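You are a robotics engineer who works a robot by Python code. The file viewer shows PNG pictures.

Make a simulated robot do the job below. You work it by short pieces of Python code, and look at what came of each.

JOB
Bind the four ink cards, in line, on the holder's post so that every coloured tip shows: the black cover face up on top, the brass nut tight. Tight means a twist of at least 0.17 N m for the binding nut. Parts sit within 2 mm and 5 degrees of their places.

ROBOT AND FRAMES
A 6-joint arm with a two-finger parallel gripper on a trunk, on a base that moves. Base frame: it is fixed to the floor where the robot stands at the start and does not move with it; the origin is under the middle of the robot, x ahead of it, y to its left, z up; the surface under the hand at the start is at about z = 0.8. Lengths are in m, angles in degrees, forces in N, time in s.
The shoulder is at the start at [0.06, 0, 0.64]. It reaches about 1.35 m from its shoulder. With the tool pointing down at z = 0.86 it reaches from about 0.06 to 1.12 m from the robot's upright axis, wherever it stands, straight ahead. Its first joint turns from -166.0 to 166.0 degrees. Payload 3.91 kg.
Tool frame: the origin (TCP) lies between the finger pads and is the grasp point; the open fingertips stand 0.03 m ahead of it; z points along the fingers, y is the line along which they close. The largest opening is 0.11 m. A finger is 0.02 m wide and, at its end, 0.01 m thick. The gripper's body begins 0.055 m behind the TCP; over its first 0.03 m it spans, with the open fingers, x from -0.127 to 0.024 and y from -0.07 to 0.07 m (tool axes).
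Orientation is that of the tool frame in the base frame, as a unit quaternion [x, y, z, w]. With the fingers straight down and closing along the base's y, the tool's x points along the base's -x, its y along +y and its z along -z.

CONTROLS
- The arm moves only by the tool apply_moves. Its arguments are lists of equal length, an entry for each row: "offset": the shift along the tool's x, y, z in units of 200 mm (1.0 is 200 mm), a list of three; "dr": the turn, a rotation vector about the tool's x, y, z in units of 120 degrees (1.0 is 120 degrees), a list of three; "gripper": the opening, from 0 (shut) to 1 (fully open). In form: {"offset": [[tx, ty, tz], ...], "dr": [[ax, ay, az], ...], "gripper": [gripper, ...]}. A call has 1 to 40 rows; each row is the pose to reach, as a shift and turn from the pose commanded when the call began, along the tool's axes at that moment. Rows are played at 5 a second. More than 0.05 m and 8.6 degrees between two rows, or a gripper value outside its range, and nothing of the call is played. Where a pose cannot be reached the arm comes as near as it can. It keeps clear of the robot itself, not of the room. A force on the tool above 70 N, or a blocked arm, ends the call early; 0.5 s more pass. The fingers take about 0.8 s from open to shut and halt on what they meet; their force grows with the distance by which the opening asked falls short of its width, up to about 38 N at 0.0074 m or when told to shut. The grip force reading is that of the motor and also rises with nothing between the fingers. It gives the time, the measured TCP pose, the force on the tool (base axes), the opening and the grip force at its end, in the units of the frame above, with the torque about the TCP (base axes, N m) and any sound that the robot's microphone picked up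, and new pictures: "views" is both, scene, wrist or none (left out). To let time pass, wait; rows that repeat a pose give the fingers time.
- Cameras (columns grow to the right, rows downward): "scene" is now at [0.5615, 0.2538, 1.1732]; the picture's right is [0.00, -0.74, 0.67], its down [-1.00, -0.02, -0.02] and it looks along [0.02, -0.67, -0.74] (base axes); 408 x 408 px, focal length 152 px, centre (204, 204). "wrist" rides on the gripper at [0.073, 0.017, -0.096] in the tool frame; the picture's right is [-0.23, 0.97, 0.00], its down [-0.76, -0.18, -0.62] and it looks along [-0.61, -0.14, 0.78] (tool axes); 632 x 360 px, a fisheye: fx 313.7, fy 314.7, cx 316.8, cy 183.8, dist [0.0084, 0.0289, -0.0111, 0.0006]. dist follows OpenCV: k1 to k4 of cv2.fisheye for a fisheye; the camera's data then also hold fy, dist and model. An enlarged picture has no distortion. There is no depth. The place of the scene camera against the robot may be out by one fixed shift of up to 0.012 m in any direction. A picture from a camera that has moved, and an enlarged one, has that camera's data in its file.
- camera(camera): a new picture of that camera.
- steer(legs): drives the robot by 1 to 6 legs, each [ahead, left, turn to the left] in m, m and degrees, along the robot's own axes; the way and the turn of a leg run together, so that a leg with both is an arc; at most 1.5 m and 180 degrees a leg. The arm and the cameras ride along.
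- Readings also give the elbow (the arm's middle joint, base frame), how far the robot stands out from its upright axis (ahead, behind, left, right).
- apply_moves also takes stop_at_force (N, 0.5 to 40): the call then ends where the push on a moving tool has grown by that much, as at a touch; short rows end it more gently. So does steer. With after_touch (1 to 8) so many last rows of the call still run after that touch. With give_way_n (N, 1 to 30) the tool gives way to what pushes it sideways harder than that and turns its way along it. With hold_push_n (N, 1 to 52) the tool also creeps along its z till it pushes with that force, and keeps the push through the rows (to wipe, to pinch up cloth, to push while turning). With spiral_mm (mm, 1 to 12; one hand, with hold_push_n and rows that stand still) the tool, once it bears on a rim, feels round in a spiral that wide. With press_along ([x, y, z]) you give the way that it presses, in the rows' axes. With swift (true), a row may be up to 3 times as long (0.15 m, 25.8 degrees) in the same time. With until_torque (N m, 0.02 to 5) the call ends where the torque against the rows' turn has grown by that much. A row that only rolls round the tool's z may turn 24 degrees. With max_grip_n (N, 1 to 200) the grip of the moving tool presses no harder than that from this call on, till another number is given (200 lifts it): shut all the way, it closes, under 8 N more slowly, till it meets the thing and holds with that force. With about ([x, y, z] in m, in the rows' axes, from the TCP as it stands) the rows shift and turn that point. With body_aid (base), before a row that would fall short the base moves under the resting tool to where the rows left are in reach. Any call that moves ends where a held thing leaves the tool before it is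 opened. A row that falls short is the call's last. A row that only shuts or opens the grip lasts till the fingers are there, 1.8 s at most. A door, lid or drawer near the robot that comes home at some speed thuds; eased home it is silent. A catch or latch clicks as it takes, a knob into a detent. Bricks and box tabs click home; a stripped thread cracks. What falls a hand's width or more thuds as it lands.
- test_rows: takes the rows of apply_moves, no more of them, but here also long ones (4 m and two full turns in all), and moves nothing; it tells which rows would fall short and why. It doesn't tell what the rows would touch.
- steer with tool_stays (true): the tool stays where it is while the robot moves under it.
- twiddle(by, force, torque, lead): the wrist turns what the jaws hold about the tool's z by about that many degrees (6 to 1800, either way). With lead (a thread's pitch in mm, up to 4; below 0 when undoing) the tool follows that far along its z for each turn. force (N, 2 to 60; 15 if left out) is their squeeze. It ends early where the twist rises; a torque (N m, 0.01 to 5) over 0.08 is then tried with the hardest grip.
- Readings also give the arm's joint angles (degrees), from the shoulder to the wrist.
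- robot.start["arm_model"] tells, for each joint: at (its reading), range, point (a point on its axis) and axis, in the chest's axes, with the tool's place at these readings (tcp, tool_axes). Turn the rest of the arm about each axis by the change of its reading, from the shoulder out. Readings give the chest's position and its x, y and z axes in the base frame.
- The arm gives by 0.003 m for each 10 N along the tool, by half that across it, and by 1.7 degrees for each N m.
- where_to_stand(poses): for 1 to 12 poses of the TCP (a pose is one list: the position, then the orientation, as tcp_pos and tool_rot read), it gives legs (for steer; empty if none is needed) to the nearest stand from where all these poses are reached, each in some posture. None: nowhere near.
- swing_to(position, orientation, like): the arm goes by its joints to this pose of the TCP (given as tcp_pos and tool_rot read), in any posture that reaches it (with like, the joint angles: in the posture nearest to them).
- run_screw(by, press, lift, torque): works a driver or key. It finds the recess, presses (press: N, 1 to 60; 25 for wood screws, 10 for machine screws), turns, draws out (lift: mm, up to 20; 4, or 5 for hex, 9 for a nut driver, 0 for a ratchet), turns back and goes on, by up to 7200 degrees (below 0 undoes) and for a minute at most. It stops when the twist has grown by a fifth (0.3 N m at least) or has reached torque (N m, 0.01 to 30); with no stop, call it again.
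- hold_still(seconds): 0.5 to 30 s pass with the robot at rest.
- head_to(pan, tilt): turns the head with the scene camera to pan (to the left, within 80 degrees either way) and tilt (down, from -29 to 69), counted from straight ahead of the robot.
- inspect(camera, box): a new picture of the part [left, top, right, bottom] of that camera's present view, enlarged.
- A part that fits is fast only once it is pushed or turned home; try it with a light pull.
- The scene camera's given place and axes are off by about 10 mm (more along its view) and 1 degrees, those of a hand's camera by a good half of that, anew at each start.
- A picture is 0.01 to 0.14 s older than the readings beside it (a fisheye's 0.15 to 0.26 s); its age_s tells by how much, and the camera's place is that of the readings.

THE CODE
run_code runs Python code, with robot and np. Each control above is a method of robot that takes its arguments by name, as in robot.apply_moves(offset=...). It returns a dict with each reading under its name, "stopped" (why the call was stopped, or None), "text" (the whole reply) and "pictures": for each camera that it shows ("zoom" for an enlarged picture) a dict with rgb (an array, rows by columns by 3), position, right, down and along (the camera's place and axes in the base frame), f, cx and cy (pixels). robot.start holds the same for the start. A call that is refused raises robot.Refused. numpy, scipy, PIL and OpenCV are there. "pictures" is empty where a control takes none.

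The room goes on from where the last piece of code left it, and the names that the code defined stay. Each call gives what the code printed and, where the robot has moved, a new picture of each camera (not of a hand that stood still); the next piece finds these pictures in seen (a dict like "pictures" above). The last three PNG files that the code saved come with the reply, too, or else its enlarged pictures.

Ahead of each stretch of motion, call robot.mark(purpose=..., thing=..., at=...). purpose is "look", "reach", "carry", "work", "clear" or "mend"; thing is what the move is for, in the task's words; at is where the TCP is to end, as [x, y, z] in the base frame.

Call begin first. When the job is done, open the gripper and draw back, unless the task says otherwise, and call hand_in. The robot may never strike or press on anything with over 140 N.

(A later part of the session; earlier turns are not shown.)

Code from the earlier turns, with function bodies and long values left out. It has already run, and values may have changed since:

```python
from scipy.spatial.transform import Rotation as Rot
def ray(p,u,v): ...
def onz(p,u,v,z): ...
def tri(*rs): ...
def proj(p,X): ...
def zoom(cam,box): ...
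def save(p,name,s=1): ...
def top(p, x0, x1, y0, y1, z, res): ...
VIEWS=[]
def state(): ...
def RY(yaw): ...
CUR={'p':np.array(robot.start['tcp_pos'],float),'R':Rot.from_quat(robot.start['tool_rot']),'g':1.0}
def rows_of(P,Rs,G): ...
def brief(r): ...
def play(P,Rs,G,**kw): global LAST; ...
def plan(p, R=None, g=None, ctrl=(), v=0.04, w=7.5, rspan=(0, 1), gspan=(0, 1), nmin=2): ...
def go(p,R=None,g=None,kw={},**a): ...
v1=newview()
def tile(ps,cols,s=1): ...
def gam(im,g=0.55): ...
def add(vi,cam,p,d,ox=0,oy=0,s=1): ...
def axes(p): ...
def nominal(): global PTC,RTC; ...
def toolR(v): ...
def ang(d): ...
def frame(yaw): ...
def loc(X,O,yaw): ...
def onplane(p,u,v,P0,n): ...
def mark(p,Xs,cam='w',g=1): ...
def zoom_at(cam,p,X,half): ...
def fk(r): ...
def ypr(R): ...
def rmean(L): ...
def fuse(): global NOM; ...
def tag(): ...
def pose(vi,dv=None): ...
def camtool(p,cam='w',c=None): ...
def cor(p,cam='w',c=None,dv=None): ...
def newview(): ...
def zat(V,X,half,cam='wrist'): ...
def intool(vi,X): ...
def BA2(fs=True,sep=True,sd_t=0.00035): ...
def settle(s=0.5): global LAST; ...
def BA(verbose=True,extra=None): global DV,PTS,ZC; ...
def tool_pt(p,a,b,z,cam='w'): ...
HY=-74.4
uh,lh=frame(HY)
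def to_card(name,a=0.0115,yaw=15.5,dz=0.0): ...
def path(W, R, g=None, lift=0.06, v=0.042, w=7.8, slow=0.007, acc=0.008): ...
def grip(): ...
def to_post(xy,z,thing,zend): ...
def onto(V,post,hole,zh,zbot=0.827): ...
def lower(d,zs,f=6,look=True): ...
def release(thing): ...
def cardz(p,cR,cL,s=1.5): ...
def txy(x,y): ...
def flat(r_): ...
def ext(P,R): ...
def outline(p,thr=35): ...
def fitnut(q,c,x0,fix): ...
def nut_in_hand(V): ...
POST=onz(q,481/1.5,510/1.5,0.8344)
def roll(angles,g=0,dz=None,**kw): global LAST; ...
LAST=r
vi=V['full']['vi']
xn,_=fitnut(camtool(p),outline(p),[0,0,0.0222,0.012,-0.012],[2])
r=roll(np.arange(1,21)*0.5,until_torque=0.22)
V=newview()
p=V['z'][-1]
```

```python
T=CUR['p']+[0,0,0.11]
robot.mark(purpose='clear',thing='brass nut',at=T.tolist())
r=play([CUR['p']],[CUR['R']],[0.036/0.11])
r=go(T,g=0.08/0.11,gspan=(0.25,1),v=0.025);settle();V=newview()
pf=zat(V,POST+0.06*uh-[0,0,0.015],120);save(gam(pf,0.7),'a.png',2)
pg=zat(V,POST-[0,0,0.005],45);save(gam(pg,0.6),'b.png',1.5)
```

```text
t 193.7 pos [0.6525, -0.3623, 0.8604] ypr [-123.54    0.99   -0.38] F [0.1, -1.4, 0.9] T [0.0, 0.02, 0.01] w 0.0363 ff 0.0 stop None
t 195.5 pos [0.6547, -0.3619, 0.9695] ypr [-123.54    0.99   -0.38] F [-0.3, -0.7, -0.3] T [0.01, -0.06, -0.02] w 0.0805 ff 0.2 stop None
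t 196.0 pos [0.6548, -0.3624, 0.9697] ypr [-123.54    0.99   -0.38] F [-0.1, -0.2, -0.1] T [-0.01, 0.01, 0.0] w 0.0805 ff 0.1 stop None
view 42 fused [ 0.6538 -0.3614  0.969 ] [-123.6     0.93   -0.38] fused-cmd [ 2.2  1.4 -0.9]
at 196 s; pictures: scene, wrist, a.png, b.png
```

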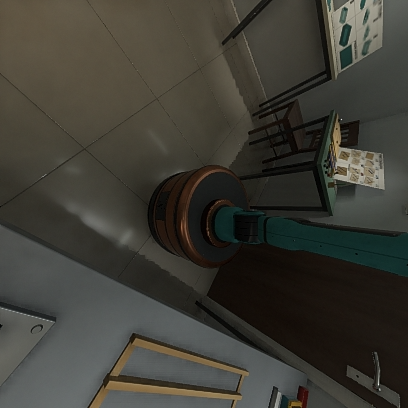

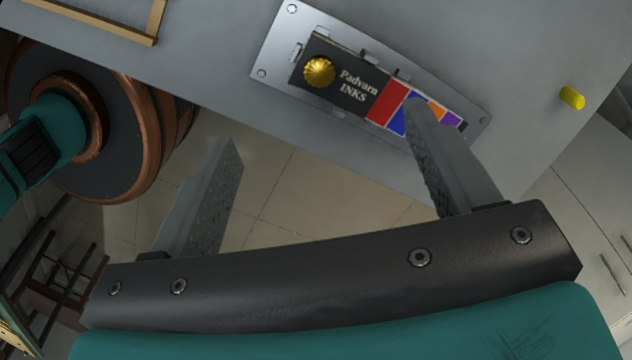

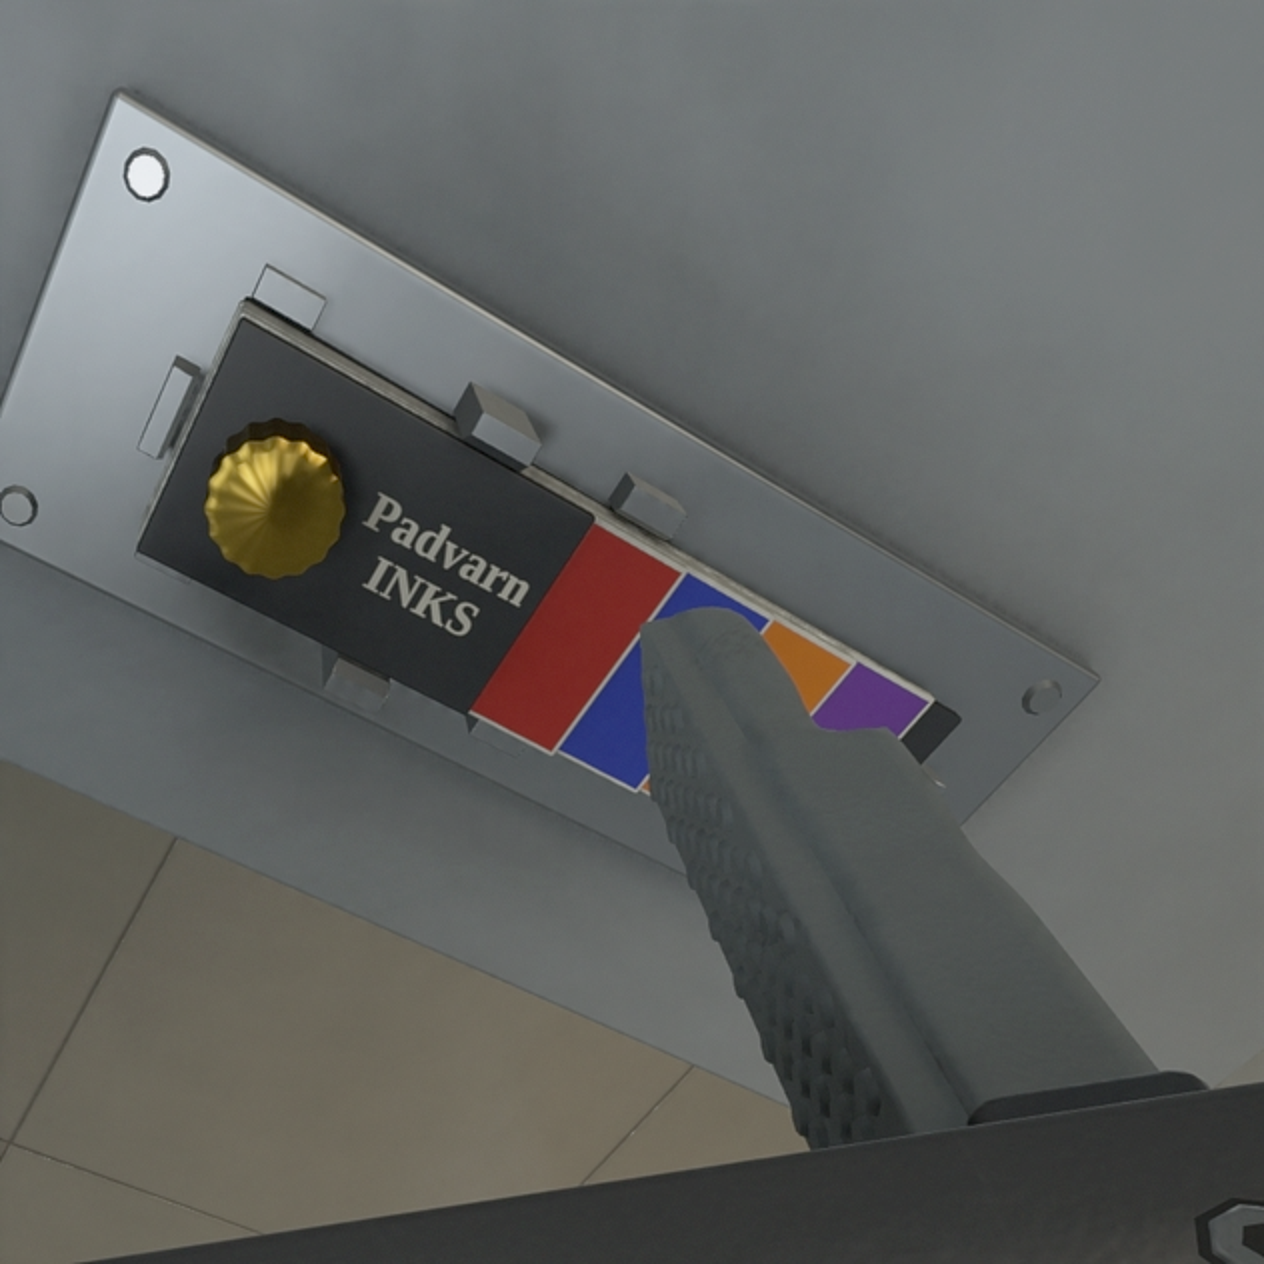

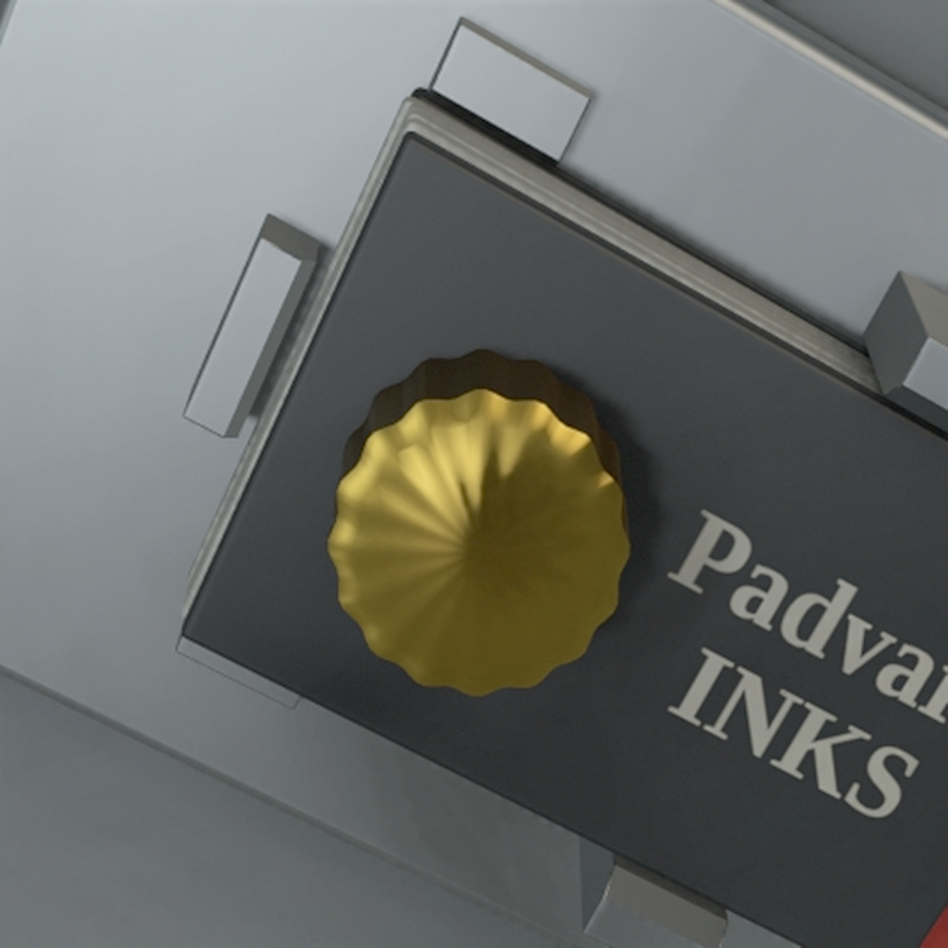

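```python
q=cor(pf);P0=onz(q,275/2,507/2,0.8378);print(P0)
for n,a,z in [('back',(961,720),0.8106),('purple',(934,700),0.8136),('orange',(857,663),0.8166),('blue',(773,620),0.8196),('red',(687,573),0.8226),('cover',(595,519),0.8256),('cover end',(243,319),0.8256),('back end',(245,299),0.8106)]:
    print(n,loc(onz(q,a[0]/2,a[1]/2,z),P0,HY))
w=cor(V['full']);print('yellow',onz(w,566,94,0.80));print('pink',onz(cor(VIEWS[39]['full']),57,76,0.80),onz(cor(v1['full']),138,224,0.80))
```

```text
[ 0.6529 -0.3607  0.8378]
back [151.4  20.1 810.6]
purple [141.2  21.3 813.6]
orange [119.9  20.7 816.6]
blue [ 97.7  20.4 819.6]
red [ 75.9  20.7 822.6]
cover [ 53.8  21.4 825.6]
cover end [-17.3  21.3 825.6]
back end [-17.6  21.6 810.6]
yellow [ 0.8246 -0.5598  0.8   ]
pink [ 0.7453 -0.2121  0.8   ] [ 0.7471 -0.2168  0.8   ]
at 196 s; pictures: none, as the robot has not moved
```

Request:
hand_in()

```text
Handed in.
```

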